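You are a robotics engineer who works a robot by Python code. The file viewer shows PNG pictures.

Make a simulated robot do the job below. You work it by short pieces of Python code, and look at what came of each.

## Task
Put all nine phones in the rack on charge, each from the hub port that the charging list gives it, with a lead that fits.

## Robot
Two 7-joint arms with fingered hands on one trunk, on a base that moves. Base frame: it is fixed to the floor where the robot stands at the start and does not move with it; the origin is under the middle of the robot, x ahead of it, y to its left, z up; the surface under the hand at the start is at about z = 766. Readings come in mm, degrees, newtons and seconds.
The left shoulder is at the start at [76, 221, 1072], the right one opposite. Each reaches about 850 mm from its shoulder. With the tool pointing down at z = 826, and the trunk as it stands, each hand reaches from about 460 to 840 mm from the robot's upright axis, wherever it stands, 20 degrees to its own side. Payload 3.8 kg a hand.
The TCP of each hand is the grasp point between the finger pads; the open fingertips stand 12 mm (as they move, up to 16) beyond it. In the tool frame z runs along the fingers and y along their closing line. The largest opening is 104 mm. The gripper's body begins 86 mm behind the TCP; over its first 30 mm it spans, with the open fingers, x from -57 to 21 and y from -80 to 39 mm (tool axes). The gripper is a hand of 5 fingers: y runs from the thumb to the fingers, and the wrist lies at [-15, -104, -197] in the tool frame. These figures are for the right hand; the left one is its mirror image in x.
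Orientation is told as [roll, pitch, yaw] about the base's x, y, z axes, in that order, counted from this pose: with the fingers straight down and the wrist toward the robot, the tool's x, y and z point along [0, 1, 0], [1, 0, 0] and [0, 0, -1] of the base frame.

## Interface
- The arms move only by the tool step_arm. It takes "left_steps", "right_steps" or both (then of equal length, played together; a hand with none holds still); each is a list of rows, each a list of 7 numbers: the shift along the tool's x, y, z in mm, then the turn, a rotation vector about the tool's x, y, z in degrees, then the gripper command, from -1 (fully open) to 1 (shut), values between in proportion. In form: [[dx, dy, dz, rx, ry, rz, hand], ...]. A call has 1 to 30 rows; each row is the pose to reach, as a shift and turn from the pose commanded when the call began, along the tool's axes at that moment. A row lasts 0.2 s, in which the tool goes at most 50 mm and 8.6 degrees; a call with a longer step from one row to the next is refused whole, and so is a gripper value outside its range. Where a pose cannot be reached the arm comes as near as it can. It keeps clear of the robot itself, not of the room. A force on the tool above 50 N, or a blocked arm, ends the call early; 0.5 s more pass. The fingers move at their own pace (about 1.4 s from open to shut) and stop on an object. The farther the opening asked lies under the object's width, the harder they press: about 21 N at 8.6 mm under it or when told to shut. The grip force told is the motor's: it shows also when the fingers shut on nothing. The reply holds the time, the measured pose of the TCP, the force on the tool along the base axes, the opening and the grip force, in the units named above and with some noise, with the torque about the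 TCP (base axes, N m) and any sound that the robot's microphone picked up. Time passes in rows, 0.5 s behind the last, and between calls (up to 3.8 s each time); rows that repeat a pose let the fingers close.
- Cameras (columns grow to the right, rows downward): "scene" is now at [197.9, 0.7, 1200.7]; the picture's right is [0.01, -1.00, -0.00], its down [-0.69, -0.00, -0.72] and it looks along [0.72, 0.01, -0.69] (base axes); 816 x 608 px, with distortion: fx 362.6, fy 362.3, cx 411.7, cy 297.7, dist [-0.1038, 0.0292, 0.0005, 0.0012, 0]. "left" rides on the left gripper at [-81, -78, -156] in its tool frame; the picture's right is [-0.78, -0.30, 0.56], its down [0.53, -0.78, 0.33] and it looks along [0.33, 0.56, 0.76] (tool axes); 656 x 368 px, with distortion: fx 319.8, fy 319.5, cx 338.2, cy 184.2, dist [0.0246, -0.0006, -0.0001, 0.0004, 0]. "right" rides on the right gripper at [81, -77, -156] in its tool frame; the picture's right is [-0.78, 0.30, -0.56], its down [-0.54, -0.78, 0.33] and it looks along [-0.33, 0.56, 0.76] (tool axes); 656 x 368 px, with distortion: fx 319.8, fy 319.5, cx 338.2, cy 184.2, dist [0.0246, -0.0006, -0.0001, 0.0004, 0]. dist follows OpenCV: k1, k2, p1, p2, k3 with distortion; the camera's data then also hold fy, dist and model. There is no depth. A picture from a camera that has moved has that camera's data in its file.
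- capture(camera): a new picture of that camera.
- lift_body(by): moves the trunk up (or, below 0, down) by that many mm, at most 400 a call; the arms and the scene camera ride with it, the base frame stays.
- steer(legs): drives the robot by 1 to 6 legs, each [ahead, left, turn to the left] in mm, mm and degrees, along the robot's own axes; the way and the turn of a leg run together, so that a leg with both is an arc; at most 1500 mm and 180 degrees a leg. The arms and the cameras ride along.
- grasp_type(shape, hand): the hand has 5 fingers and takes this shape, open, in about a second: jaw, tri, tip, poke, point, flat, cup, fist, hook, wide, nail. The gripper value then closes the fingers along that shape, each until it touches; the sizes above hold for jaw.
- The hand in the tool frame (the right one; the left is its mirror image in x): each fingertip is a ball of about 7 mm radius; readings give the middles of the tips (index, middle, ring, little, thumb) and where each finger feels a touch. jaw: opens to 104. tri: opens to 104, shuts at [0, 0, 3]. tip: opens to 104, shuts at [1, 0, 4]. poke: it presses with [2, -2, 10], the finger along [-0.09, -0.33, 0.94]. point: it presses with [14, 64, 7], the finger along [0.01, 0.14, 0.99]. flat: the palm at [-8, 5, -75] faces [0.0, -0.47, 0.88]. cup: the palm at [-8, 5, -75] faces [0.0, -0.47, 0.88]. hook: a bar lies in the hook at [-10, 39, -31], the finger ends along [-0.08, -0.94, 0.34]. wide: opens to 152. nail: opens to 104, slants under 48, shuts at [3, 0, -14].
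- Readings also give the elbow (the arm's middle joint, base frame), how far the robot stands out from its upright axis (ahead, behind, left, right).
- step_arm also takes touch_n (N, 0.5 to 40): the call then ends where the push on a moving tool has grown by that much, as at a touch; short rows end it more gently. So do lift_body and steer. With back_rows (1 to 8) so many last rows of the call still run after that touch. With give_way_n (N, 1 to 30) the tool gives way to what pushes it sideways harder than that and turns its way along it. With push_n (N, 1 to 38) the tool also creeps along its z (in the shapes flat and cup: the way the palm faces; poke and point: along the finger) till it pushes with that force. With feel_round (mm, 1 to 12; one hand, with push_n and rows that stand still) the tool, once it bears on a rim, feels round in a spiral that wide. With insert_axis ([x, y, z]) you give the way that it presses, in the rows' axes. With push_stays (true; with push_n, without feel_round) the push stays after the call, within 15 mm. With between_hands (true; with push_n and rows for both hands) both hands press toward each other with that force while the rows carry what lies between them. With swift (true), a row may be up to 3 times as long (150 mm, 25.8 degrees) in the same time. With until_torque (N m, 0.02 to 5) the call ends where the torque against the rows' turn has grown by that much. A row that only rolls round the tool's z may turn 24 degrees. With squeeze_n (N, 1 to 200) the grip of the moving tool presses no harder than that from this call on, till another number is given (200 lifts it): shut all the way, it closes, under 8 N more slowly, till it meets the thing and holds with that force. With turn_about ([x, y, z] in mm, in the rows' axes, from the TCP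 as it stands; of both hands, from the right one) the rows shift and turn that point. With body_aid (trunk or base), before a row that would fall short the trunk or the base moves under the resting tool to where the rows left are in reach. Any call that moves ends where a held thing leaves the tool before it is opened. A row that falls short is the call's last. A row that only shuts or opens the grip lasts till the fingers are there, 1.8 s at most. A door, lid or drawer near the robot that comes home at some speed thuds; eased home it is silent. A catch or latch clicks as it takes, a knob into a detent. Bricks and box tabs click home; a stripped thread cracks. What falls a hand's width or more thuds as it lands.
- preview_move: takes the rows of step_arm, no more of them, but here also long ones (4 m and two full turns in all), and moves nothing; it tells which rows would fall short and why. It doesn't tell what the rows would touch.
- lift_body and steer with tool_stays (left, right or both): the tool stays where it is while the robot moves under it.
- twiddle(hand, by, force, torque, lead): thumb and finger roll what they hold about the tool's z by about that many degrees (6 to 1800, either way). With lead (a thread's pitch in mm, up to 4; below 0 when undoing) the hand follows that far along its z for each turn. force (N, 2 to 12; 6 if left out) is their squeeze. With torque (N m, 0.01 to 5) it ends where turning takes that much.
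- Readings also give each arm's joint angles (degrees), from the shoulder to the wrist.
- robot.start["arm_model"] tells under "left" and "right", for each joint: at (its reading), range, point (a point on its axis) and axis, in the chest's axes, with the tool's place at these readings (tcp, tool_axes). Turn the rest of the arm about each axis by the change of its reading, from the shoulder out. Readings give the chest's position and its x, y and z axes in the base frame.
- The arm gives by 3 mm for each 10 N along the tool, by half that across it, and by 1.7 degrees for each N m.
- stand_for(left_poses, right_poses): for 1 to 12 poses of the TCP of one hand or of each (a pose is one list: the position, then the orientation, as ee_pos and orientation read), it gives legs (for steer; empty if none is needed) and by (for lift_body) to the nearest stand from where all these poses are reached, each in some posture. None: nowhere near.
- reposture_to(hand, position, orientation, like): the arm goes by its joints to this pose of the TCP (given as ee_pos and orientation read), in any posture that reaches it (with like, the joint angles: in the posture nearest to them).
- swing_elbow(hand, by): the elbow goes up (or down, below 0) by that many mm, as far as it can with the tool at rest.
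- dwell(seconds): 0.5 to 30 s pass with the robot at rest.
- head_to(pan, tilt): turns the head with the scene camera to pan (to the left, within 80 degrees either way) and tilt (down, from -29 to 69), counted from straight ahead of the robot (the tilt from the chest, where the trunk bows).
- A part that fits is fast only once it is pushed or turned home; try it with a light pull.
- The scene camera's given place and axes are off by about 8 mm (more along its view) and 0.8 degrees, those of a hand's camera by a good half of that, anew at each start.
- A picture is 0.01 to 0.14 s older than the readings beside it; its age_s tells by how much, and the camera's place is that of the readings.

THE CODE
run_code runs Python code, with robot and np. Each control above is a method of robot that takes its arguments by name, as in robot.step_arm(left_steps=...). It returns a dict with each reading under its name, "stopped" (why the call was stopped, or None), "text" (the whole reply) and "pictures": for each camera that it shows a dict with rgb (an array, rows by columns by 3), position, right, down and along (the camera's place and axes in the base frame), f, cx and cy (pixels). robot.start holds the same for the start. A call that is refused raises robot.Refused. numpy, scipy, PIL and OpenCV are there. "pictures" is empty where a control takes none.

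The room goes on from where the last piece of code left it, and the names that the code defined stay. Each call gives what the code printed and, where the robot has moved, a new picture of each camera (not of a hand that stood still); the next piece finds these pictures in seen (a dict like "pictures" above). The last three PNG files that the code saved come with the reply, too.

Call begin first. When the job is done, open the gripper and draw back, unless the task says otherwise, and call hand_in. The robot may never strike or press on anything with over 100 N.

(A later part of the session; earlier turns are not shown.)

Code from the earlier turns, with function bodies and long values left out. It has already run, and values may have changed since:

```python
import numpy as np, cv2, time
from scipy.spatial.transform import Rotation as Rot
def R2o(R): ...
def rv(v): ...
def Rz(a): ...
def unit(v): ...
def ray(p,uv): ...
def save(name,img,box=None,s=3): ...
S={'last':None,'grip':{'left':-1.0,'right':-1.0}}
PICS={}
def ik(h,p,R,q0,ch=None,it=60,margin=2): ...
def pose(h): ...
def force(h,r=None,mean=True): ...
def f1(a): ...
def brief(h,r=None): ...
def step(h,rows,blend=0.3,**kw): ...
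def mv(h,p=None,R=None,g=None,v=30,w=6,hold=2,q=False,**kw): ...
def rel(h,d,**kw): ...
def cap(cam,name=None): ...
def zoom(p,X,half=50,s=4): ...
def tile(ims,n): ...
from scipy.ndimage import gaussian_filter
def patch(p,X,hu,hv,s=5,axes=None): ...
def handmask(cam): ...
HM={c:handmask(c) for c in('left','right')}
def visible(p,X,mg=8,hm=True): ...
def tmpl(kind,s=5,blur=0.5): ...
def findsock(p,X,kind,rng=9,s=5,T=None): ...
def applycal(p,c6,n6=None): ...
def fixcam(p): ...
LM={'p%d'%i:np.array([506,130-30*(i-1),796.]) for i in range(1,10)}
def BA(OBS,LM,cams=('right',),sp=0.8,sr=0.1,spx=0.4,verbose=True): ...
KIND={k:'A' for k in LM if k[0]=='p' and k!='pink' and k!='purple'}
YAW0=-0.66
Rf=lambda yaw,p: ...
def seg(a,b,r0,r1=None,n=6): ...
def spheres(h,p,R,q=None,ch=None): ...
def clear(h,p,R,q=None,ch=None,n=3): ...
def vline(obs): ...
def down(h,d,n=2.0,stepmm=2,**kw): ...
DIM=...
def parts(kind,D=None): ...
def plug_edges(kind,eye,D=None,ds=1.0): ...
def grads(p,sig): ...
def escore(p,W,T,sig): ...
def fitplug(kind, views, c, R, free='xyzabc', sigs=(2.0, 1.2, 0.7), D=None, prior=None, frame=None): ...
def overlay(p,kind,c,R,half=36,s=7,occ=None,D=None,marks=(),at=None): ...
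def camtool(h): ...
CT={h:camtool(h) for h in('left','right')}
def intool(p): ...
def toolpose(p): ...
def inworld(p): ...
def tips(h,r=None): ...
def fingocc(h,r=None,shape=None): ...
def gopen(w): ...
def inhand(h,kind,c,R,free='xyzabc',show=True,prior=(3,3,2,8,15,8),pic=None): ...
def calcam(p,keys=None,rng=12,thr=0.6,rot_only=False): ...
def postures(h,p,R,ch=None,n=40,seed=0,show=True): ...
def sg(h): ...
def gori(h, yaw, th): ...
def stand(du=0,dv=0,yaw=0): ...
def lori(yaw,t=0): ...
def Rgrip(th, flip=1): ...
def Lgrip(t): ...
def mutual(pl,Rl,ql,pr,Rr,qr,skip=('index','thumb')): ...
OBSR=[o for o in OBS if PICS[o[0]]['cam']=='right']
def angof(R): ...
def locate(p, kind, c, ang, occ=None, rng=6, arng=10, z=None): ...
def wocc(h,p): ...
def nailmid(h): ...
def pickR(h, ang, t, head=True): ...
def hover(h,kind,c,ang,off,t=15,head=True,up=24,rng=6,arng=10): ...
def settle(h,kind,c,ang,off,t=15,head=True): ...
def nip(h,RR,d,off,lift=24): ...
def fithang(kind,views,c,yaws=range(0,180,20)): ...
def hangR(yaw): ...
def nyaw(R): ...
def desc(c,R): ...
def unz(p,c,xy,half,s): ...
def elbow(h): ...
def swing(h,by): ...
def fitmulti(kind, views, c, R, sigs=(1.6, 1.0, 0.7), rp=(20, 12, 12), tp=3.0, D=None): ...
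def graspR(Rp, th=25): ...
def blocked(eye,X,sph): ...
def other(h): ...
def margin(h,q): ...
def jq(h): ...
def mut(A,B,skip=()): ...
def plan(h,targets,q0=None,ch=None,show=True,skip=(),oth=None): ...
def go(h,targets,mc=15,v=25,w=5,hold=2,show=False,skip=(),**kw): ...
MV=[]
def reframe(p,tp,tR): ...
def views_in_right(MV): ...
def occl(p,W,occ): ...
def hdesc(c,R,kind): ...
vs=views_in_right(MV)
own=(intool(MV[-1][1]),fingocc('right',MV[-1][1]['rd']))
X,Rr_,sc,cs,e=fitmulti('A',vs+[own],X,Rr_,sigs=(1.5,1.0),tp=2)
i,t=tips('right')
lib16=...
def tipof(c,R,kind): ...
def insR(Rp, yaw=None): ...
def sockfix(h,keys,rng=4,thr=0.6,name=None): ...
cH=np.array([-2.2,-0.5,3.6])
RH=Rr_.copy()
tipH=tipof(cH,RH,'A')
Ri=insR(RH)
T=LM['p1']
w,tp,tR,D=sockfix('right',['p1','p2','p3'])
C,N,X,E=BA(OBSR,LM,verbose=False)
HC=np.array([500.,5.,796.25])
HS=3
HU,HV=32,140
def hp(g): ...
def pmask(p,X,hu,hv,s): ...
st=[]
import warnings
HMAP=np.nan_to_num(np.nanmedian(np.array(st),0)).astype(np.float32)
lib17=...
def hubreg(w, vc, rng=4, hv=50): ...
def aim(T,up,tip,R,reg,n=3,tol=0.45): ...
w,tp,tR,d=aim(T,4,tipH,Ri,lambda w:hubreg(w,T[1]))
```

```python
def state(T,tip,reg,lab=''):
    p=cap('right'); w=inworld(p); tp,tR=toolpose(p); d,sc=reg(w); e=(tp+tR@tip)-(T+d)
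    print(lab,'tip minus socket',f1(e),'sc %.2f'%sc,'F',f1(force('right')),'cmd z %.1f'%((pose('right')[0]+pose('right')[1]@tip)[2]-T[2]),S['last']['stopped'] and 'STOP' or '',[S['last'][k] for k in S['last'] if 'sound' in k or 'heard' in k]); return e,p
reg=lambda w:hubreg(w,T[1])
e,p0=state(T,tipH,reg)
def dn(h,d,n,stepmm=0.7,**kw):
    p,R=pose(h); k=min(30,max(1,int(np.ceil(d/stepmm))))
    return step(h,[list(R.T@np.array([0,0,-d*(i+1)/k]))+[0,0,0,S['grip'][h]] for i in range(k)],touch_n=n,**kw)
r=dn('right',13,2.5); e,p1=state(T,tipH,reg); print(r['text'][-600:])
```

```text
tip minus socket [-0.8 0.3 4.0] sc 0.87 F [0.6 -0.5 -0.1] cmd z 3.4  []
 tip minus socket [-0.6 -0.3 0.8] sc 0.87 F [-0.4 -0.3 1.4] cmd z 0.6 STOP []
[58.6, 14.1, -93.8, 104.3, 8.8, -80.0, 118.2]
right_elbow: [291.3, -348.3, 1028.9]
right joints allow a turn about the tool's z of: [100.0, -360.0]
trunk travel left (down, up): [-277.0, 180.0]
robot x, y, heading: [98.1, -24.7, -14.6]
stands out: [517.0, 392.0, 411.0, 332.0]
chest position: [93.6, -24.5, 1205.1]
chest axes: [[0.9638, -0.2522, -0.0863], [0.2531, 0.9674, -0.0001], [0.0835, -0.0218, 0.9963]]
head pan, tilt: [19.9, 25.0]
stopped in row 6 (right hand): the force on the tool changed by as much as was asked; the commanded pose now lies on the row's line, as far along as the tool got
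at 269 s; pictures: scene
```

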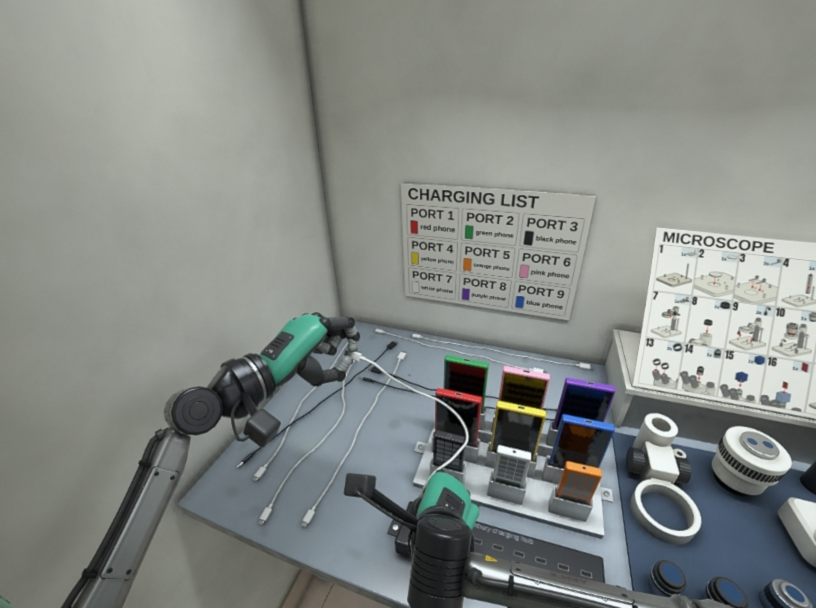

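```python
def push(h,n,rows=6,**kw):
    p,R=pose(h); return step(h,[[0,0,0,0,0,0,S['grip'][h]]]*rows,push_n=n,insert_axis=[float(x) for x in R.T@np.array([0,0,-1.])],**kw)
ims=[zoom(intool(p0),cH,30,6),zoom(intool(p1),cH,30,6)]
for n in [4,7]:
    r=push('right',n); e,p2=state(T,tipH,reg,n); ims.append(zoom(intool(p2),cH,30,6)); print(r['right_wrist_torque'],r['right_touch'])
save('a.png',tile(ims,4),s=1)
```

```text
4 tip minus socket [-0.7 -0.2 0.5] sc 0.87 F [-0.2 0.2 3.2] cmd z 0.3  []
[-0.01, 0.02, 0.02] [[0.7, 4.4, 4.1], None, None, None, [-3.5, -3.7, 3.2]]
7 tip minus socket [-0.9 0.4 1.3] sc 0.85 F [-0.7 0.9 6.1] cmd z 0.1  []
[0.01, -0.01, 0.01] [[0.1, 4.3, 2.6], None, None, None, [-3.3, -4.0, 3.1]]
at 272 s; pictures: scene, a.png
```

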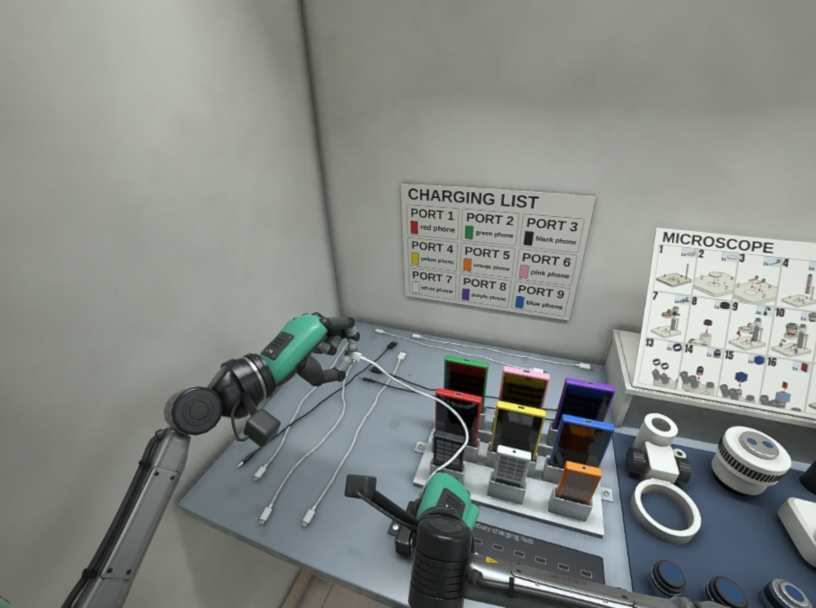

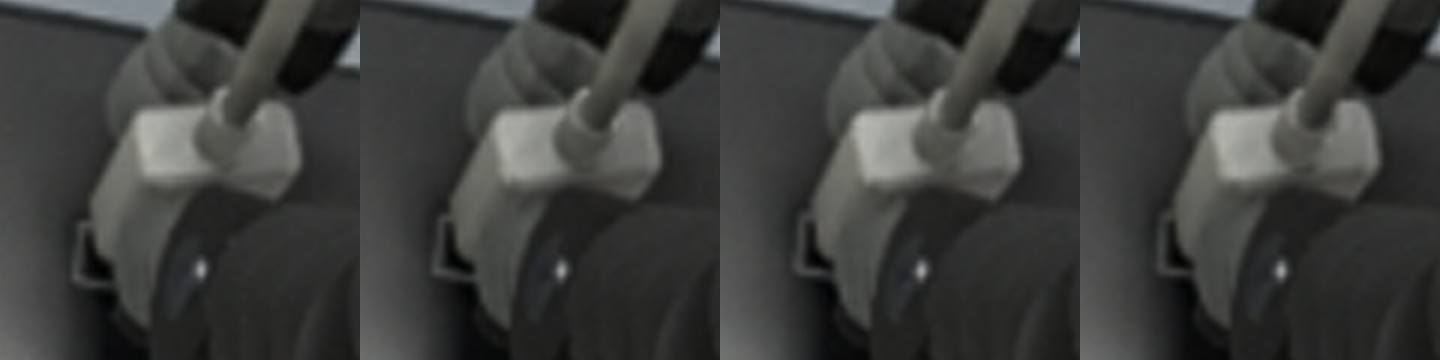

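```python
rel('right',[0,0,5],q=True,v=3)
def own(kind,c,R,rp=(15,3,2),tp=1.5,pic=None):
    p=pic or cap('right'); v=(intool(p),fingocc('right',p['rd']))
    X,R2,sc,cs,e=fitmulti(kind,[v],c,R,sigs=(1.2,0.7),rp=rp,tp=tp); print(hdesc(X,R2,kind),'sc %.2f'%sc,'tips',*[f1(t) for t in tips('right',p['rd'])],'gf',p['rd']['right_gripper_force'])
    return X,R2,overlay(v[0],kind,X,R2,24,8,v[1])
ims=[]
c1,R1,im=own('A',cH,RH); ims.append(im)
for sq in [14,8]:
    step('right',[[0,0,0,0,0,0,1]]*6,squeeze_n=sq); c1,R1,im=own('A',c1,R1); ims.append(im)
save('a.png',tile(ims,4),s=1)
```

```text
c [-3.4 -1.5 3.5] tip [-10.5 -1.9 22.1] theta 21.1 lean -1.2 twist -10.5 sc 1.20 tips [2.1 6.9 4.2] [-5.4 -7.0 1.7] gf 20.9
c [-3.5 -0.7 3.1] tip [-11.0 -0.5 21.5] theta 22.3 lean 0.7 twist -28.6 sc 1.39 tips [1.4 7.6 4.3] [-5.4 -7.0 1.7] gf 13.9
c [-3.5 -1.2 3.3] tip [-11.5 -0.7 21.5] theta 23.8 lean 1.3 twist -26.5 sc 1.40 tips [1.4 7.6 4.3] [-5.1 -9.1 2.9] gf 7.5
at 275 s; pictures: scene, a.png
```

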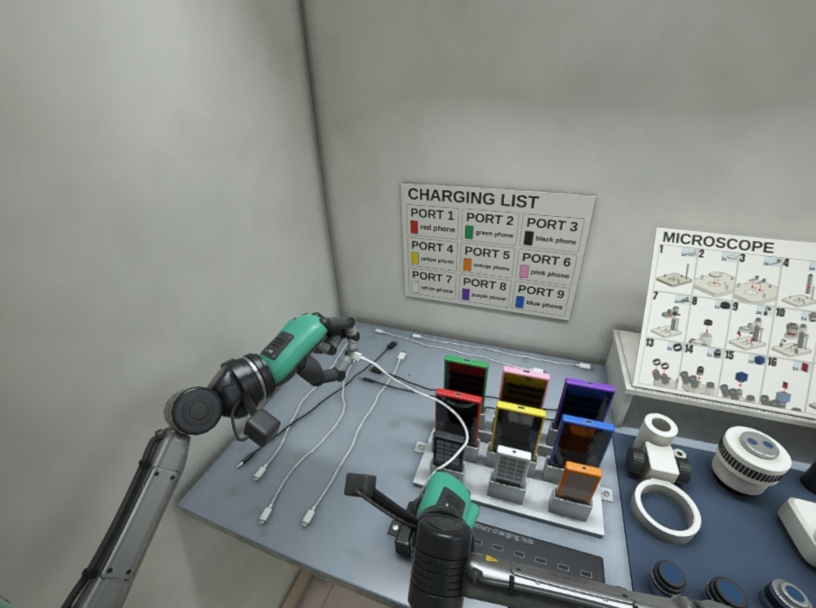

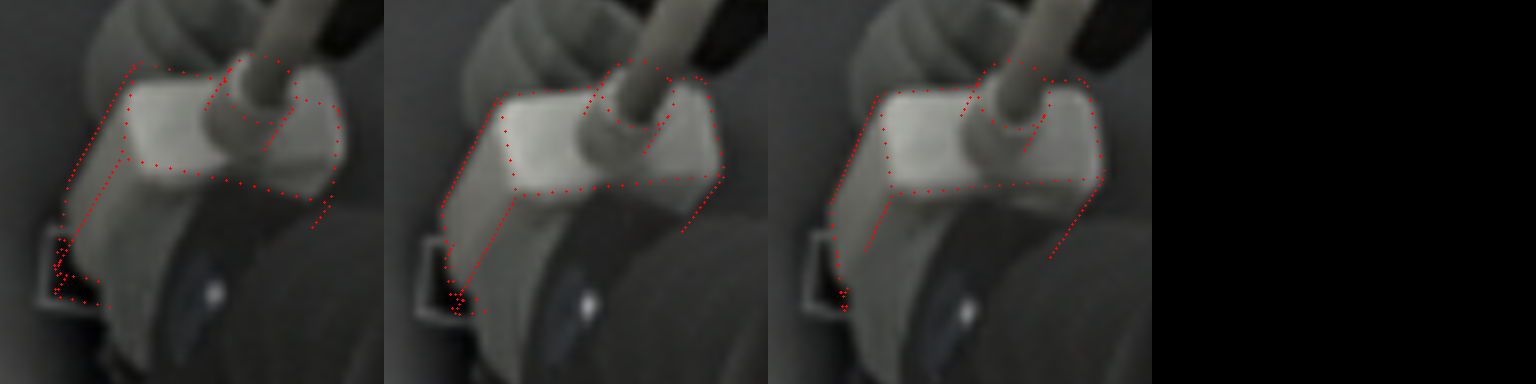

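```python
cH,RH=c1,R1; tipH=tipof(cH,RH,'A'); Ri=insR(RH); print(R2o(Ri))
go('right',(T+[0,0,6]-Ri@tipH,Ri),v=10,w=3,hold=3,mc=8,show=True)
cH,RH,im=own('A',cH,RH); tipH=tipof(cH,RH,'A'); print(R2o(insR(RH)))
w,tp,tR,d=aim(T,3.5,tipH,Ri,reg)
e,p0=state(T,tipH,reg)
r=dn('right',13,2.5); e,p1=state(T,tipH,reg)
c2,R2,im2=own('A',cH,RH,pic=p1)
save('a.png',tile([im,im2],4),s=1)
```

```text
[ 23.82   1.32 -27.18]
[510.3 127.0 826.4] q [ 56   9 -90 101   9 -90 126] e0/0 el [ 362 -239 1016] index-rack:31 index-hub:32 thumb-hub:34 
c [-3.6 -1.5 3.4] tip [-11.6 -1.4 21.6] theta 23.8 lean 0.3 twist -24.9 sc 1.38 tips [1.4 7.6 4.3] [-5.1 -9.1 2.9] gf 7.7
[ 23.8    0.33 -25.56]
  socket shift [-0.2 1.6 0.0] sc 0.77 socket minus tip [-0.1 0.6 -4.8]
  socket shift [-1.4 1.5 0.0] sc 0.76 socket minus tip [-0.4 0.0 -3.1]
 tip minus socket [0.4 -0.0 3.1] sc 0.76 F [-0.4 -0.2 -0.1] cmd z 3.9  []
 tip minus socket [-0.7 0.6 1.3] sc 0.64 F [-1.5 0.2 1.0] cmd z 1.4 STOP []
c [-3.2 -1.6 3.6] tip [-11.1 -2.1 21.9] theta 23.3 lean -1.6 twist -19.4 sc 1.35 tips [1.4 7.6 4.3] [-4.2 -9.4 2.7] gf 7.2
at 280 s; pictures: scene, right, a.png
```

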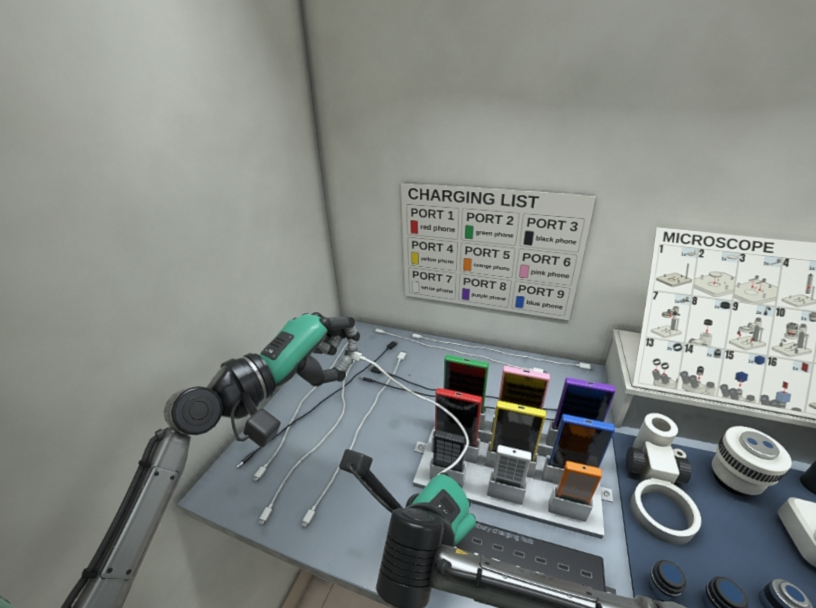

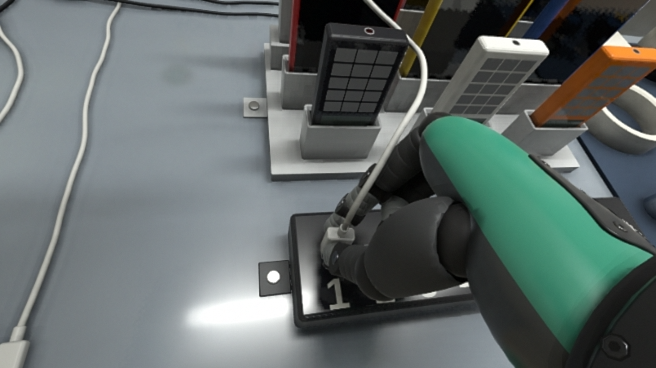

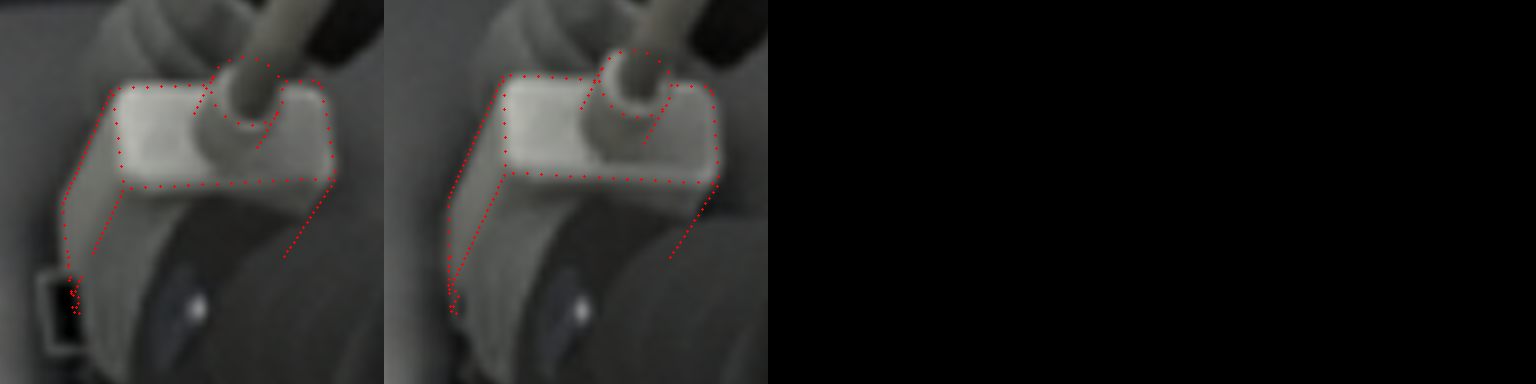

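```python
rel('right',[0,0,3],q=True,v=3)
lib18 = r'''
def blocked(eye,X,sph):
    d=eye-X; L=np.linalg.norm(d); d=d/L; v=sph[:,:3]-X; t=np.clip(v@d,0,L); return (np.linalg.norm(v-t[:,None]*d,axis=1)-sph[:,3]).min()
def findlook(X,az,el,dist=(150,230),n=3000,seed=0,tmax=25,mc=35,near=None,Rpose=None):
    # left-hand poses whose camera sees X; az, el: ranges of the direction from X to the camera
    rng=np.random.default_rng(seed); fk_=intool(PICS['l3']); res=[]; t0=time.time(); q0=jq('left')
    B=spheres('right',*(Rpose or (*pose('right'),jq('right')))); Ball=np.vstack(list(B.values())); pL,RL=pose('left')
    for i in range(n):
        a,e_,d=np.radians(rng.uniform(*az)),np.radians(rng.uniform(*el)),rng.uniform(*dist); u=np.array([np.cos(a)*np.cos(e_),np.sin(a)*np.cos(e_),np.sin(e_)]); eye=X+u*d
        uv=(rng.uniform(430,600),rng.uniform(60,310)); rt=ray(fk_,uv)
        R=Rot.align_vectors([-u],[rt])[0].as_matrix(); R=rv(u*rng.uniform(-180,180))@R; p=eye-R@CT['left'][0]
        ang=np.degrees(Rot.from_matrix(RL.T@R).magnitude())
        if ang>80 or clear('left',p,R,n=1)[0][0]<mc or blocked(eye,X,Ball)<2: continue
        if near is not None and np.linalg.norm(p-near[0])>near[1]: continue
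        q,e=ik('left',p,R,q0,it=20)
        if e>1 or margin('left',q)<6 or abs(q[5])<12 or q[5]>0 or q[1]<-8 or clear('left',p,R,q,n=1)[0][0]<mc: continue
        m=mut(spheres('left',p,R,q),B)
        if m[0]<25: continue
        res.append((ang*0.5+d*0.5+np.abs(q-q0).max()*0.3,p,R,q,np.round(uv),round(d),round(np.degrees(a)),round(np.degrees(e_)),m))
        if time.time()-t0>tmax: break
    res.sort(key=lambda r:r[0]); return res
'''
open('lib18.py','w').write(lib18); exec(lib18)
res=findlook(T+[0,0,3],(90,135),(8,30),n=12000)
for x in res[:6]: print(f1(x[1]),f1(R2o(x[2])),np.round(x[3]).astype(int),*x[4:])
```

```text
[602.9 198.8 823.9] [18.0 -37.4 -49.3] [ -7  25  -1 104  86 -31 -79] [560. 123.] 153 134 29 (65, 'cam', 'o.thumb')
[598.5 187.9 830.6] [11.6 -49.4 -48.2] [ -6  16   6  98 105 -42 -98] [558. 172.] 155 133 22 (75, 'cam', 'o.thumb')
[601.8 187.1 833.9] [10.6 -54.6 -48.2] [  -5   12    9   94  110  -48 -104] [570. 178.] 152 131 19 (78, 'cam', 'o.thumb')
[580.5 200.3 832.6] [-23.9 -50.4 -15.0] [-10  12  10  98 109 -42 -82] [557. 263.] 179 135 28 (88, 'thumb', 'o.thumb')
[596.1 211.6 818.8] [16.9 -37.6 -49.7] [ -8  25   2 103  90 -35 -83] [548. 100.] 166 131 25 (82, 'cam', 'o.thumb')
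[599.5 192.0 828.4] [-17.6 -50.7 -30.0] [ -1  17   8  89 110 -52 -85] [578. 234.] 175 123 26 (95, 'thumb', 'o.index')
at 281 s; pictures: scene
```

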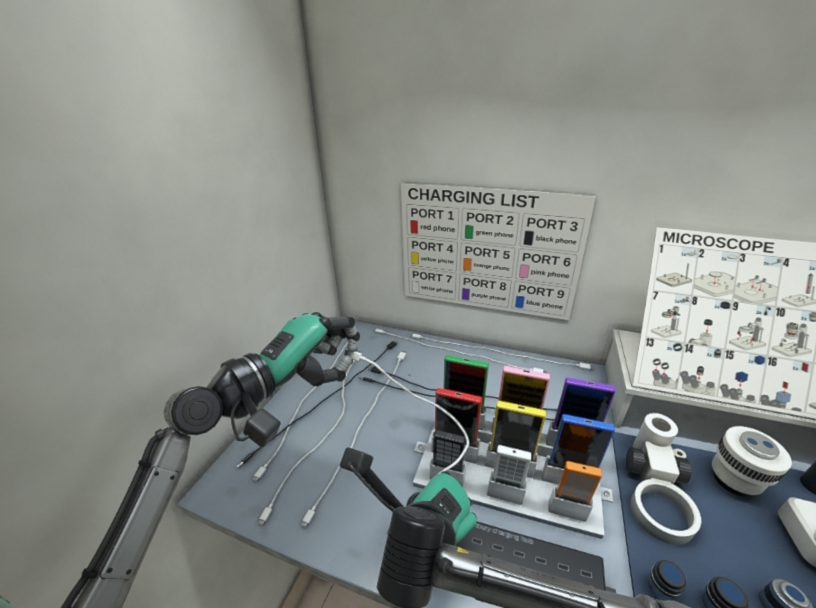

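```python
res=findlook(T+[0,0,3],(100,135),(12,32),dist=(195,230),n=12000,mc=45)
for x in res[:3]: print(f1(x[1]),f1(R2o(x[2])),np.round(x[3]).astype(int),*x[4:])
x=res[0]
go('left',[((pose('left')[0]+x[1])/2+[0,30,0],Rot.from_matrix([pose('left')[1],x[2]]).mean().as_matrix()),(x[1],x[2])],v=12,w=3,hold=3,show=True)
l=cap('left'); r=cap('right'); tp,tR=toolpose(r); wl=inworld(l)
save('a.png',overlay(wl,'A',tp+tR@cH,tR@RH,50,8,marks=[T]),s=1)
```

```text
[571.1 226.4 840.4] [-28.8 -50.4 -7.0] [-13  11  14 100 111 -42 -80] [590. 271.] 199 134 27 (103, 'cam', 'o.cam')
[593.5 220.1 829.4] [-16.8 -41.8 -26.4] [ -5  22   8  96 101 -45 -69] [600. 218.] 198 121 32 (90, 'cam', 'o.cam')
[575.3 221.7 833.0] [-2.2 -40.8 -34.4] [-12  23   8 105  94 -39 -72] [563. 178.] 198 132 31 (90, 'cam', 'o.cam')
[586.8 269.4 929.4] q [-13  17  20 114  94 -38 -55] e0/0 el [ 79 316 929] cam-o.cam:46 wrist-wallL:92 fore-wallL:102 
[571.1 226.4 840.4] q [-12   6  18 100 106 -46 -78] e0/0 el [ 80 264 916] wrist-table:45 fore-table:55 cam-o.cam:68
at 285 s; pictures: scene, left, a.png
```

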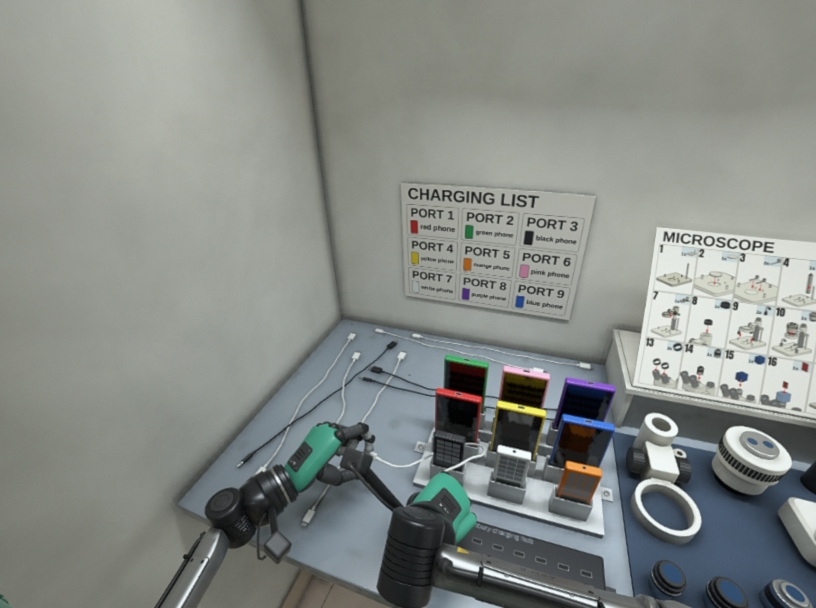

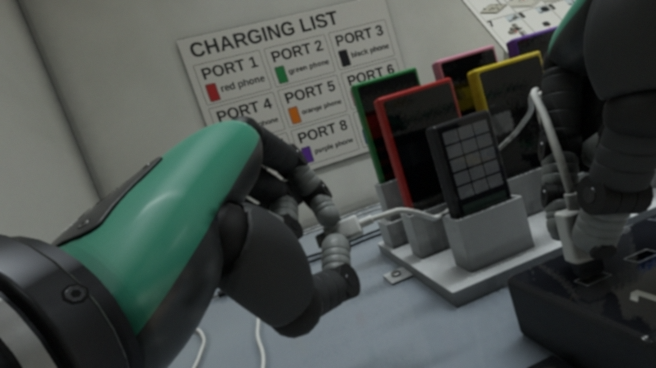

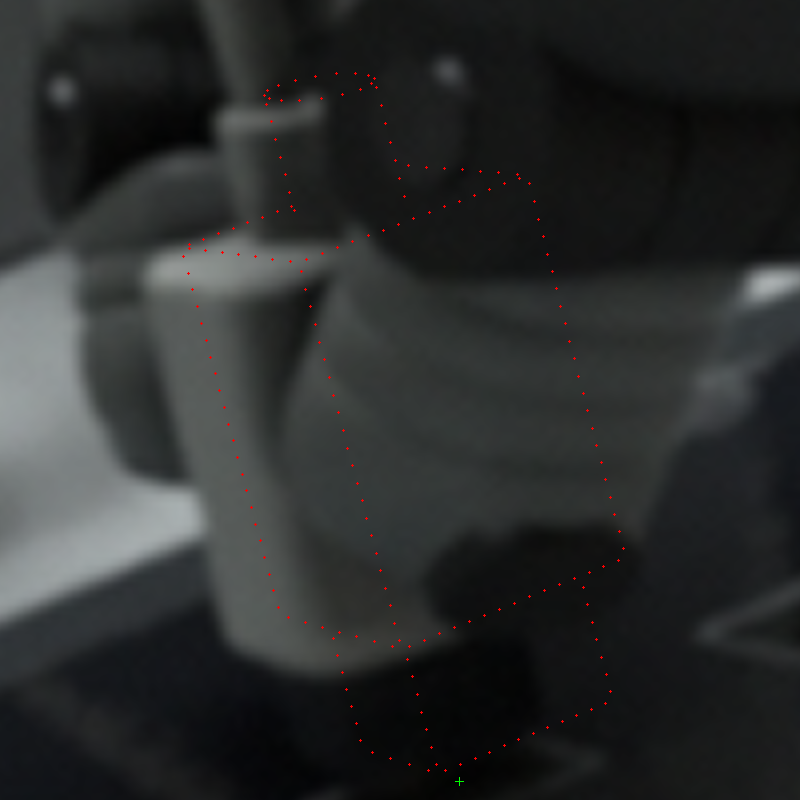

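```python
def bright(im,g=0.5): return (255*(im/max(60,np.percentile(im,99.5))).clip(0,1)**g).astype(np.uint8)
def avgcap(cam,n=4):
    L=[cap(cam) for i in range(n)]; p=L[-1]; p['rgb']=np.mean([l['rgb'] for l in L],0).round().astype(np.uint8); return p
def portpts(k):
    hu,hv={'A':(3.3,7.1),'C':(2.3,5.2),'B':(2.5,2.5)}[KIND[k]]
    return [LM[k]+Rz(YAW0)@[a*hu,b*hv,0] for a in(-1,1) for b in(-1,1)]
wl=inworld(avgcap('left')); wl['rgb']=bright(wl['rgb'],0.45)
save('a.png',overlay(wl,'A',tp+tR@cH,tR@RH,60,8,marks=portpts('p1')+portpts('p2'),at=T+[0,0,10]),s=1)
```

```text
at 285 s; pictures: a.png
```

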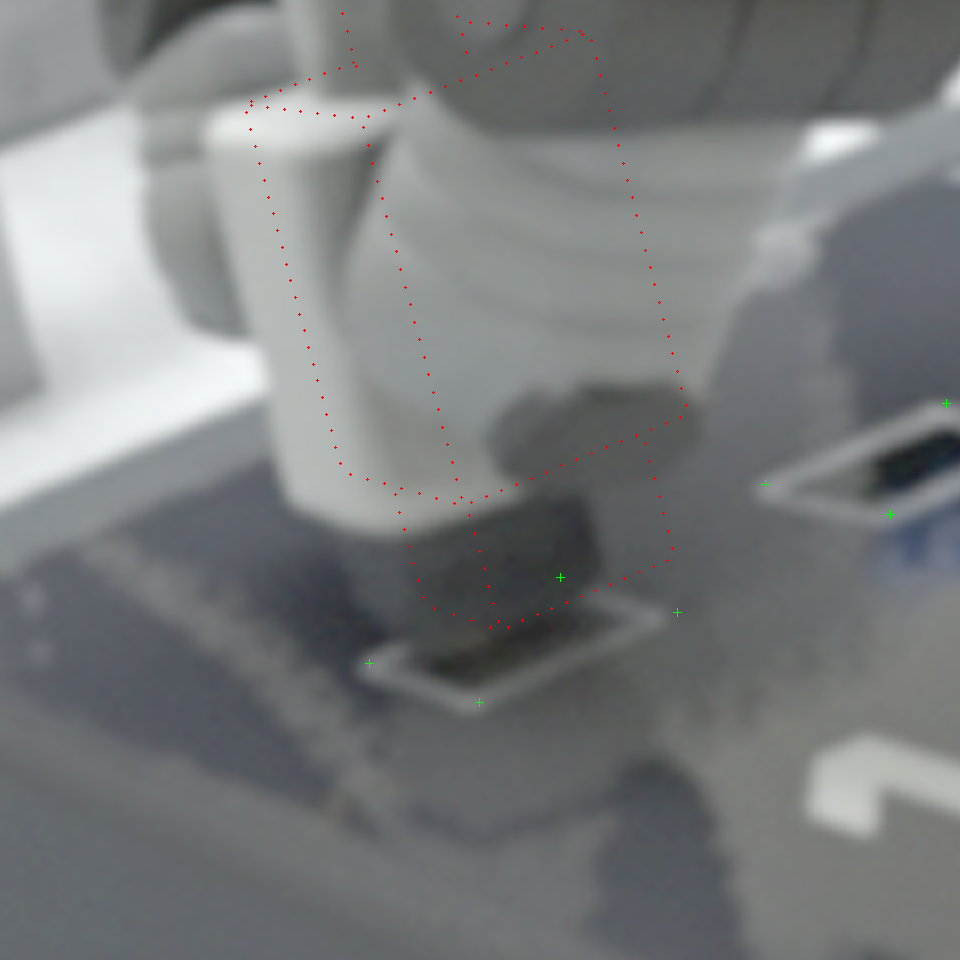

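```python
def shifted(w,d): q=dict(w); q['position']=w['position']-d; return q
def woccR(p,d=0):
    o=wocc('right',p); o[:,:3]-=d; return o
def stereo(T,key,c,R,kind,regR,keysL,show=True):
    r=avgcap('right',2); l=avgcap('left'); wr=inworld(r); wl=inworld(l); tp,tR=toolpose(r); d,sc=regR(wr)
    wl['rgb']=bright(wl['rgb'],0.6); DL=[]
    for k in keysL:
        Y,s_=findsock(wl,LM[k],KIND[k],rng=4,T=tmpl(KIND[k],5,0.8)); DL.append((k,Y-LM[k],round(s_,2)))
    good=[x[1] for x in DL if x[2]>0.6]; dl=np.mean(good,0) if good else np.zeros(3)
    wr=shifted(wr,d); wl=shifted(wl,dl); occ=woccR(r,d); c0=tp-d+tR@c
    print('right shift',f1(d),round(sc,2),'left',[(k,f1(v),s_) for k,v,s_ in DL])
    best=max([fitmulti(kind,[(wr,occ),(wl,occ)],c0+unit(c0-wr['position'])*s,tR@R,sigs=(2.0,1.2,0.8),rp=(12,6,6),tp=3) for s in(0,3)],key=lambda o:o[2])
    X,Rw,sc,cs,e=best; print(desc(X,Rw),'tip-socket',f1(tipof(X,Rw,kind)-T),'sc %.2f'%sc,np.array(e))
    cc,RR=tR.T@(X-(tp-d)),tR.T@Rw; print(hdesc(cc,RR,kind))
    return cc,RR,tipof(X,Rw,kind)-T,Rw,tile([overlay(wr,kind,cs[0],Rw,30,8,occ),overlay(wl,kind,cs[1],Rw,48,5,occ,marks=portpts(key))],2)
c3,R3,e3,Rw,im=stereo(T,'p1',cH,RH,'A',reg,['p1','p2']); save('a.png',im,s=1)
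```

```text
right shift [-2.0 -0.4 0.0] 0.7 left [('p1', '[0.1 0.6 0.0]', 0.71), ('p2', '[-0.1 1.3 0.0]', 0.59)]
c [509.6 125.4 817.7] axis [ 0.01  0.01 -1.  ] normal yaw -7.0 tip-socket [1.4 -0.4 1.7] sc 1.14 [0.14 0.23]
c [-4.4 -0.2 5.8] tip [-12.2 0.3 24.0] theta 23.3 lean 1.5 twist -19.9
at 285 s; pictures: a.png
```

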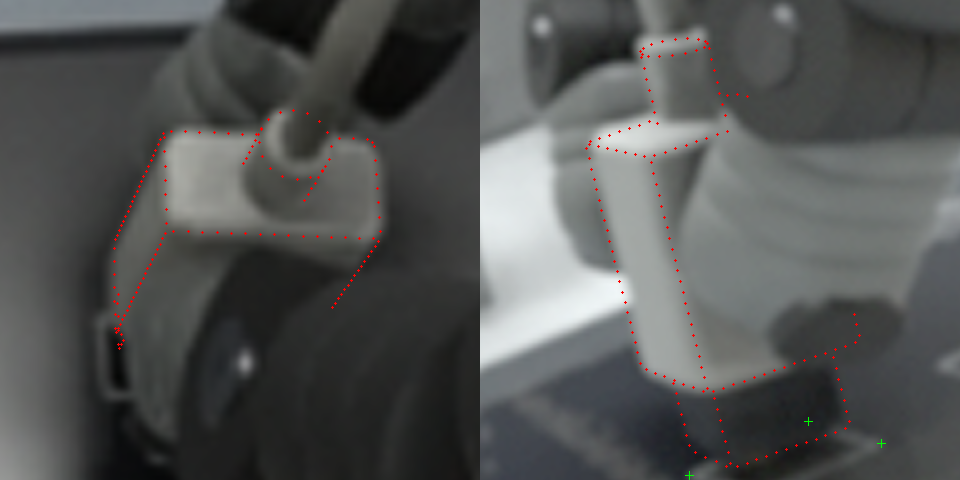

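```python
def correct(c,R,kind,e,Rw,up,rot=True):
    p,Rc=pose('right'); tip=tipof(c,R,kind); Wt=p+Rc@tip
    if kind=='B': dR=Rot.align_vectors([[0,0,-1.]],[Rw[:,0]])[0].as_matrix()
    else: dR=min([hangR(YAW0+k)@Rw.T for k in(0,180)],key=lambda M:Rot.from_matrix(M).magnitude())
    if not rot or np.degrees(Rot.from_matrix(dR).magnitude())<1.5: dR=np.eye(3)
    Rn=dR@Rc; mv('right',Wt-e+[0,0,up]-Rn@tip,Rn,v=5,w=2,hold=3,q=True)
correct(c3,R3,'A',e3,Rw,2.5)
c3,R3,e3,Rw,im=stereo(T,'p1',c3,R3,'A',reg,['p1','p2'])
if np.linalg.norm(e3[:2])>0.5:
    correct(c3,R3,'A',e3,Rw,2.0); c3,R3,e3,Rw,im=stereo(T,'p1',c3,R3,'A',reg,['p1','p2'])
r=dn('right',11,2.5); brief('right')
c4,R4,e4,Rw,im2=stereo(T,'p1',c3,R3,'A',reg,['p2'])
save('a.png',np.vstack([im,im2]),s=0.8)
```

```text
right shift [4.0 0.0 0.0] 0.79 left [('p1', '[0.2 0.3 0.0]', 0.59), ('p2', '[0.0 0.8 0.0]', 0.58)]
c [501.6 128.6 821.5] axis [-0.07  0.03 -1.  ] normal yaw -1.8 tip-socket [-8.0 3.1 5.6] sc 0.95 [0.25 0.43]
c [-2.4 -2.6 2.5] tip [-10.2 -3.5 20.7] theta 23.1 lean -2.8 twist -18.8
right shift [-1.4 0.9 0.0] 0.82 left [('p1', '[-0.1 0.7 0.0]', 0.85), ('p2', '[-0.2 1.4 0.0]', 0.59)]
c [515.6 123.2 815.9] axis [ 0.03  0.   -1.  ] normal yaw -1.0 tip-socket [7.8 -2.8 -0.1] sc 1.21 [0.22 0.33]
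c [-4.1 -0.3 5.7] tip [-11.9 -0.7 24.0] theta 22.9 lean -1.1 twist -18.4
R p [514.7 125.9 821.3] o [23.5 -2.7 -19.5] F [-0.1 -0.3 0.5] gap 0.3 gf 7.8 {'right_touch': [[-0.1, 2.3, 4.4], None, None, None, [-3.0, -4.6, 3.2]], "right joints allow a turn about the tool's z of": [90.0, -360.0], 'stopped in row 5 (right hand)': "the force on the tool changed by as much as was asked; the commanded pose now lies on the row's line, as far along as the tool got"} STOP stopped in row 5 (right hand): the force on the tool changed by as much as was asked; the commanded pose now lies on the row's line, as far along as the tool got
right shift [-1.4 0.9 0.0] 0.83 left [('p2', '[-0.2 1.0 0.0]', 0.58)]
c [515.6 123.4 815.8] axis [ 0.02  0.01 -1.  ] normal yaw -1.0 tip-socket [7.7 -2.3 -0.2] sc 1.21 [0.49 0.75]
c [-4.0 -0.1 6.0] tip [-11.6 -0.8 24.3] theta 22.5 lean -1.9 twist -18.4
at 290 s; pictures: scene, right, a.png
```

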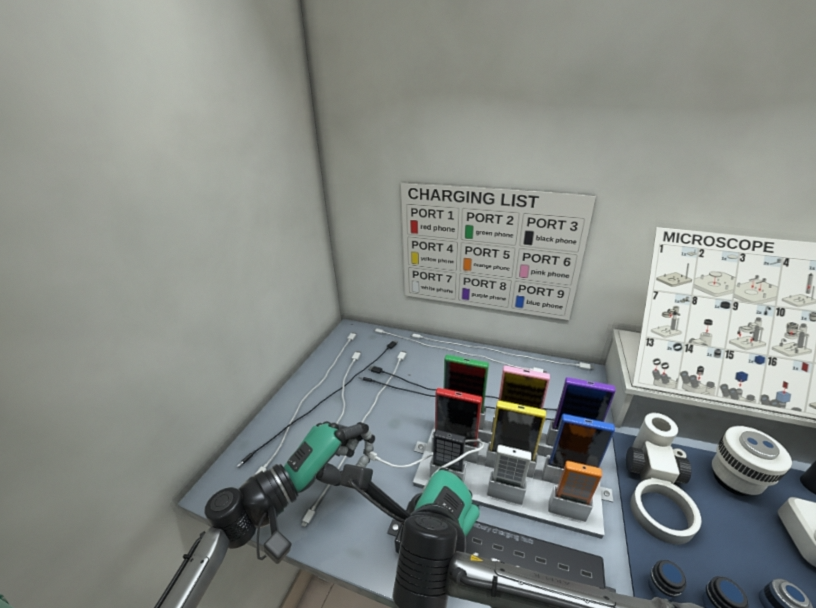

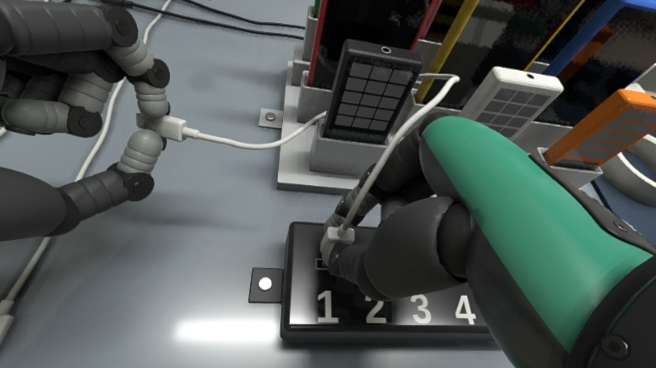

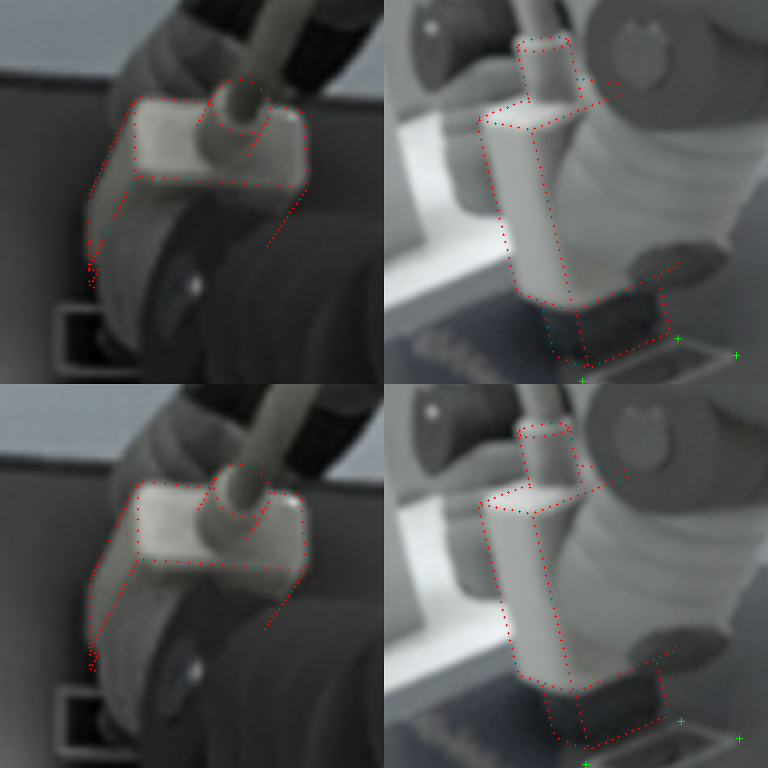

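```python
lib19 = r'''
def hubreg(w,vc,rng=6,hv=60):
    vc=float(np.clip(round(vc-20),HC[1]-HV+hv,HC[1]+HV-hv)); j0=int(round((HC[1]+HV-(vc+hv))*HS)); T=HMAP[int(12*HS):int(58*HS),j0:j0+2*hv*HS]
    Xc=np.array([HC[0]+HU-35,vc,HC[2]]); g=hp(patch(w,Xc,23+rng,hv+rng,HS)); m=pmask(w,Xc,23+rng,hv+rng,HS).astype(np.float32)
    g=np.tanh(g/1.5)*m; T=np.tanh(T/1.5); M=cv2.matchTemplate(g,T,cv2.TM_CCORR)
    nrm=np.sqrt(cv2.matchTemplate(g*g,np.ones_like(T),cv2.TM_CCORR)*cv2.matchTemplate(m,T*T,cv2.TM_CCORR))[rng*HS,rng*HS]+1e-6
    M=M/nrm; i,j=np.unravel_index(M.argmax(),M.shape)
    if i in(0,M.shape[0]-1) or j in(0,M.shape[1]-1) or M.max()<0.3: raise RuntimeError('hub registration failed')
    def sub(a,k): return 0.5*(a[k-1]-a[k+1])/(a[k-1]-2*a[k]+a[k+1])
    return np.array([rng-(i+sub(M[:,j],i))/HS,rng-(j+sub(M[i],j))/HS,0]),float(M.max())
'''
open('lib19.py','w').write(lib19); exec(lib19)
rel('right',[0,0,3],q=True,v=3)
c3,R3,e3,Rw,im=stereo(T,'p1',c4,R4,'A',reg,['p1','p2'])
for it in range(3):
    correct(c3,R3,'A',e3,Rw,2.5,rot=False); c3,R3,e3,Rw,im=stereo(T,'p1',c3,R3,'A',reg,['p1','p2'])
    if np.linalg.norm(e3[:2])<0.55: break
save('a.png',im,s=0.8)
```

```text
right shift [-1.1 1.4 0.0] 0.96 left [('p1', '[-0.1 0.5 0.0]', 0.86), ('p2', '[-0.2 1.1 0.0]', 0.58)]
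c [515.6 123.3 818.5] axis [ 0.04  0.   -1.  ] normal yaw 1.2 tip-socket [8.1 -2.6 2.5] sc 1.20 [0.28 0.42]
c [-3.9 -0.3 5.7] tip [-11.5 -0.5 24.0] theta 22.5 lean -0.7 twist -20.7
right shift [-1.5 1.0 0.0] 1.34 left [('p1', '[-0.1 0.5 0.0]', 0.67), ('p2', '[-0.1 1.1 0.0]', 0.57)]
c [508.6 126.1 818.7] axis [ 0.05 -0.01 -1.  ] normal yaw 1.7 tip-socket [1.3 -0.1 2.7] sc 1.16 [0.2  0.33]
c [-3.8 -0.3 5.4] tip [-11.5 -0.1 23.8] theta 23.0 lean 0.3 twist -21.1
right shift [-1.5 1.0 0.0] 1.45 left [('p1', '[0.1 0.5 0.0]', 0.58), ('p2', '[-0.2 1.3 0.0]', 0.59)]
c [507.0 125.7 817.9] axis [ 0.05 -0.   -1.  ] normal yaw 1.3 tip-socket [-0.4 -0.4 2.0] sc 1.16 [0.46 0.76]
c [-4.0 0.1 5.9] tip [-11.7 0.1 24.3] theta 22.9 lean -0.0 twist -20.8
at 292 s; pictures: scene, right, a.png
```

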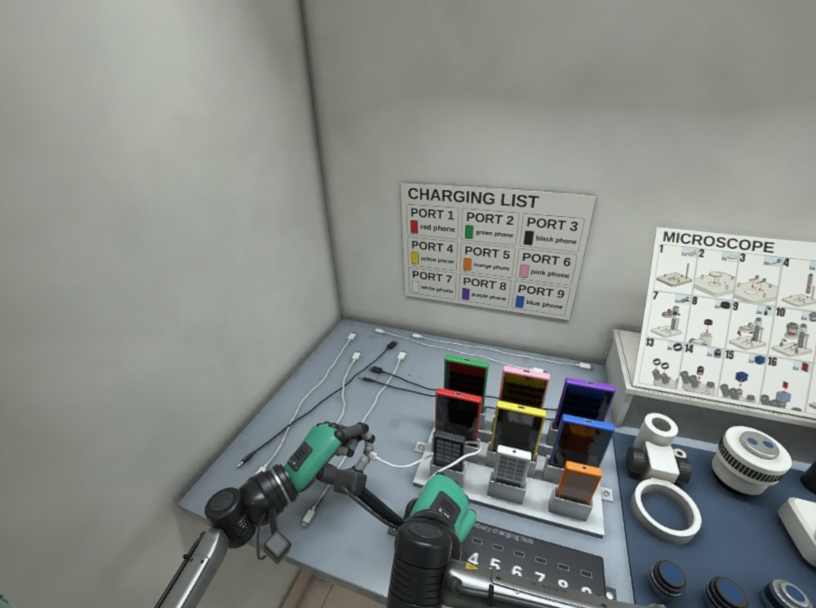

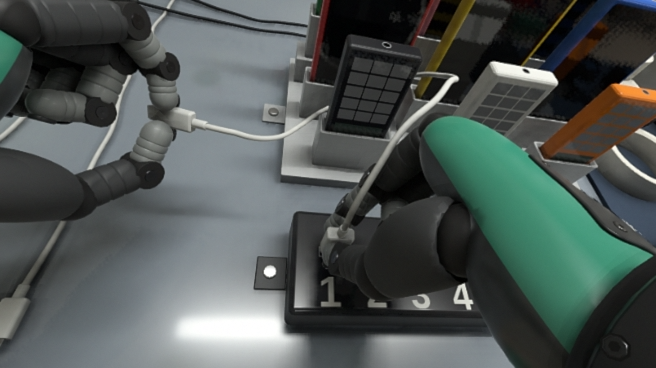

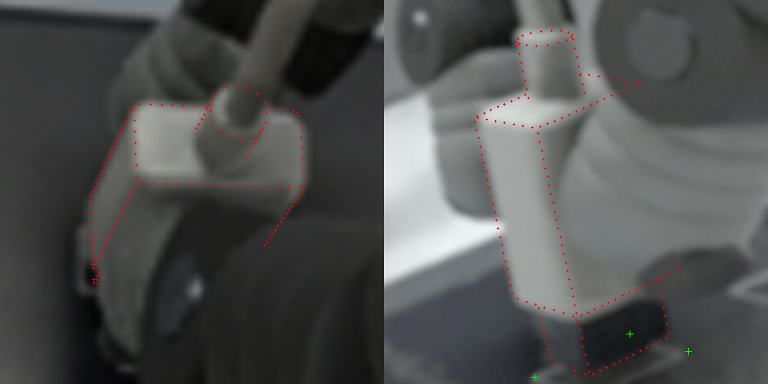

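```python
r=dn('right',11,3.0,0.5); brief('right')
c4,R4,e4,Rw,im2=stereo(T,'p1',c3,R3,'A',reg,['p1'])
save('a.png',im2,s=0.8)
```

```text
R p [505.1 128.9 819.9] o [23.6 -2.6 -19.6] F [0.5 -0.2 -0.3] gap 0.3 gf 8.2 {'right_touch': [[0.0, 2.7, 3.5], None, None, None, [-1.2, -4.3, 2.8]], "right joints allow a turn about the tool's z of": [90.0, -360.0], 'stopped in row 14 (right hand)': "the force on the tool changed by as much as was asked; the commanded pose now lies on the row's line, as far along as the tool got"} STOP stopped in row 14 (right hand): the force on the tool changed by as much as was asked; the commanded pose now lies on the row's line, as far along as the tool got
right shift [-1.9 1.7 0.0] 3.35 left [('p1', '[0.4 -0.1 0.0]', 0.59)]
c [507.1 126.1 813.2] axis [ 0.05  0.01 -1.  ] normal yaw -0.5 tip-socket [-0.2 0.4 -2.8] sc 1.22 [0.09 0.15]
c [-4.1 -0.2 6.0] tip [-11.5 -0.2 24.4] theta 21.9 lean -0.2 twist -19.0
at 295 s; pictures: scene, right, a.png
```

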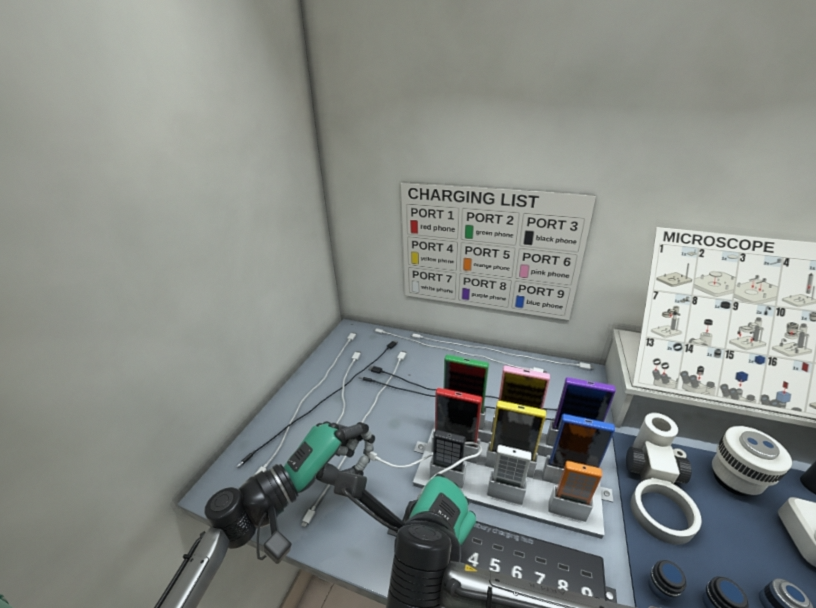

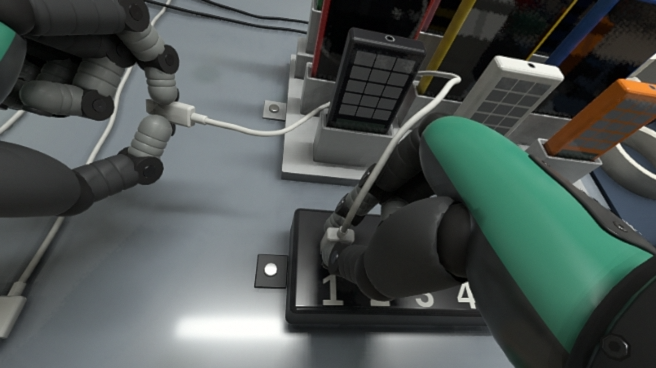

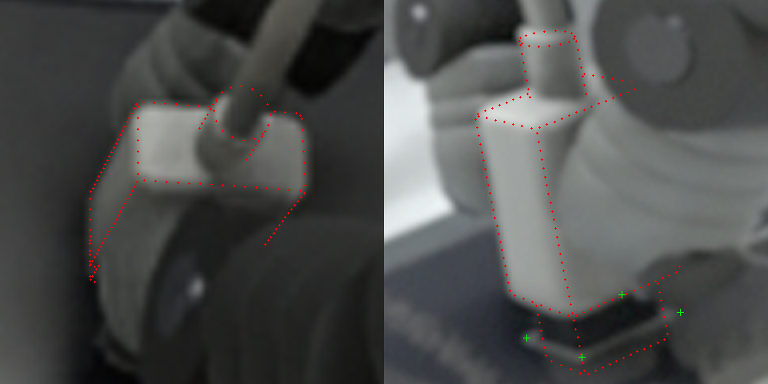

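```python
ims=[]
for n in [4,8,12]:
    r=push('right',n,rows=8,squeeze_n=12); brief('right')
    c4,R4,e4,Rw,im2=stereo(T,'p1',c4,R4,'A',reg,['p1']); ims.append(im2[:,480:])
    if e4[2]<-8.2 and n>4: break
save('a.png',tile(ims,3),s=0.8)
```

```text
R p [505.2 129.4 819.6] o [23.8 -2.6 -19.5] F [-0.6 0.7 4.0] gap 0.3 gf 11.9 {'right_touch': [[-0.2, 1.5, 2.3], None, None, None, [-5.5, -3.8, 3.3]], "right joints allow a turn about the tool's z of": [90.0, -360.0]} 
right shift [-2.5 1.4 0.0] 5.79 left [('p1', '[0.1 0.6 0.0]', 0.48)]
c [509.1 126.1 811.9] axis [ 0.1   0.03 -0.99] normal yaw 8.6 tip-socket [2.9 0.7 -4.0] sc 1.06 [4.39 7.18]
c [-5.1 2.0 6.7] tip [-12.0 2.8 25.3] theta 20.2 lean 2.4 twist -28.1
R p [505.0 129.8 819.2] o [24.0 -2.7 -19.6] F [-0.2 1.2 7.2] gap 0.3 gf 11.6 {'right_touch': [[-0.2, 0.3, 3.4], None, None, None, [-6.3, -4.3, 3.3]], "right joints allow a turn about the tool's z of": [90.0, -360.0]} 
right shift [-2.3 1.6 0.0] 5.61 left [('p1', '[0.0 0.5 0.0]', 0.49)]
c [509.8 126.6 811.5] axis [ 0.12  0.05 -0.99] normal yaw 13.4 tip-socket [3.9 1.5 -4.3] sc 1.07 [4.97 8.09]
c [-5.2 2.9 7.7] tip [-11.7 3.9 26.5] theta 19.2 lean 2.9 twist -33.0
R p [505.1 130.6 819.1] o [23.7 -2.8 -19.4] F [-0.4 0.6 10.9] gap 0.3 gf 12.1 {'right_touch': [[-0.8, 1.6, 2.6], None, None, None, [-6.1, -4.2, 3.0]], "right joints allow a turn about the tool's z of": [90.0, -360.0]} 
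right shift [-1.9 0.1 0.0] 2.55 left [('p1', '[0.6 -0.5 0.0]', 0.51)]
c [510.4 128.6 812.3] axis [ 0.04 -0.04 -1.  ] normal yaw 10.8 tip-socket [2.9 1.8 -3.7] sc 0.82 [2.1  3.39]
c [-3.1 2.7 7.1] tip [-11.5 2.7 25.1] theta 25.0 lean 0.0 twist -30.2
at 301 s; pictures: scene, a.png
```

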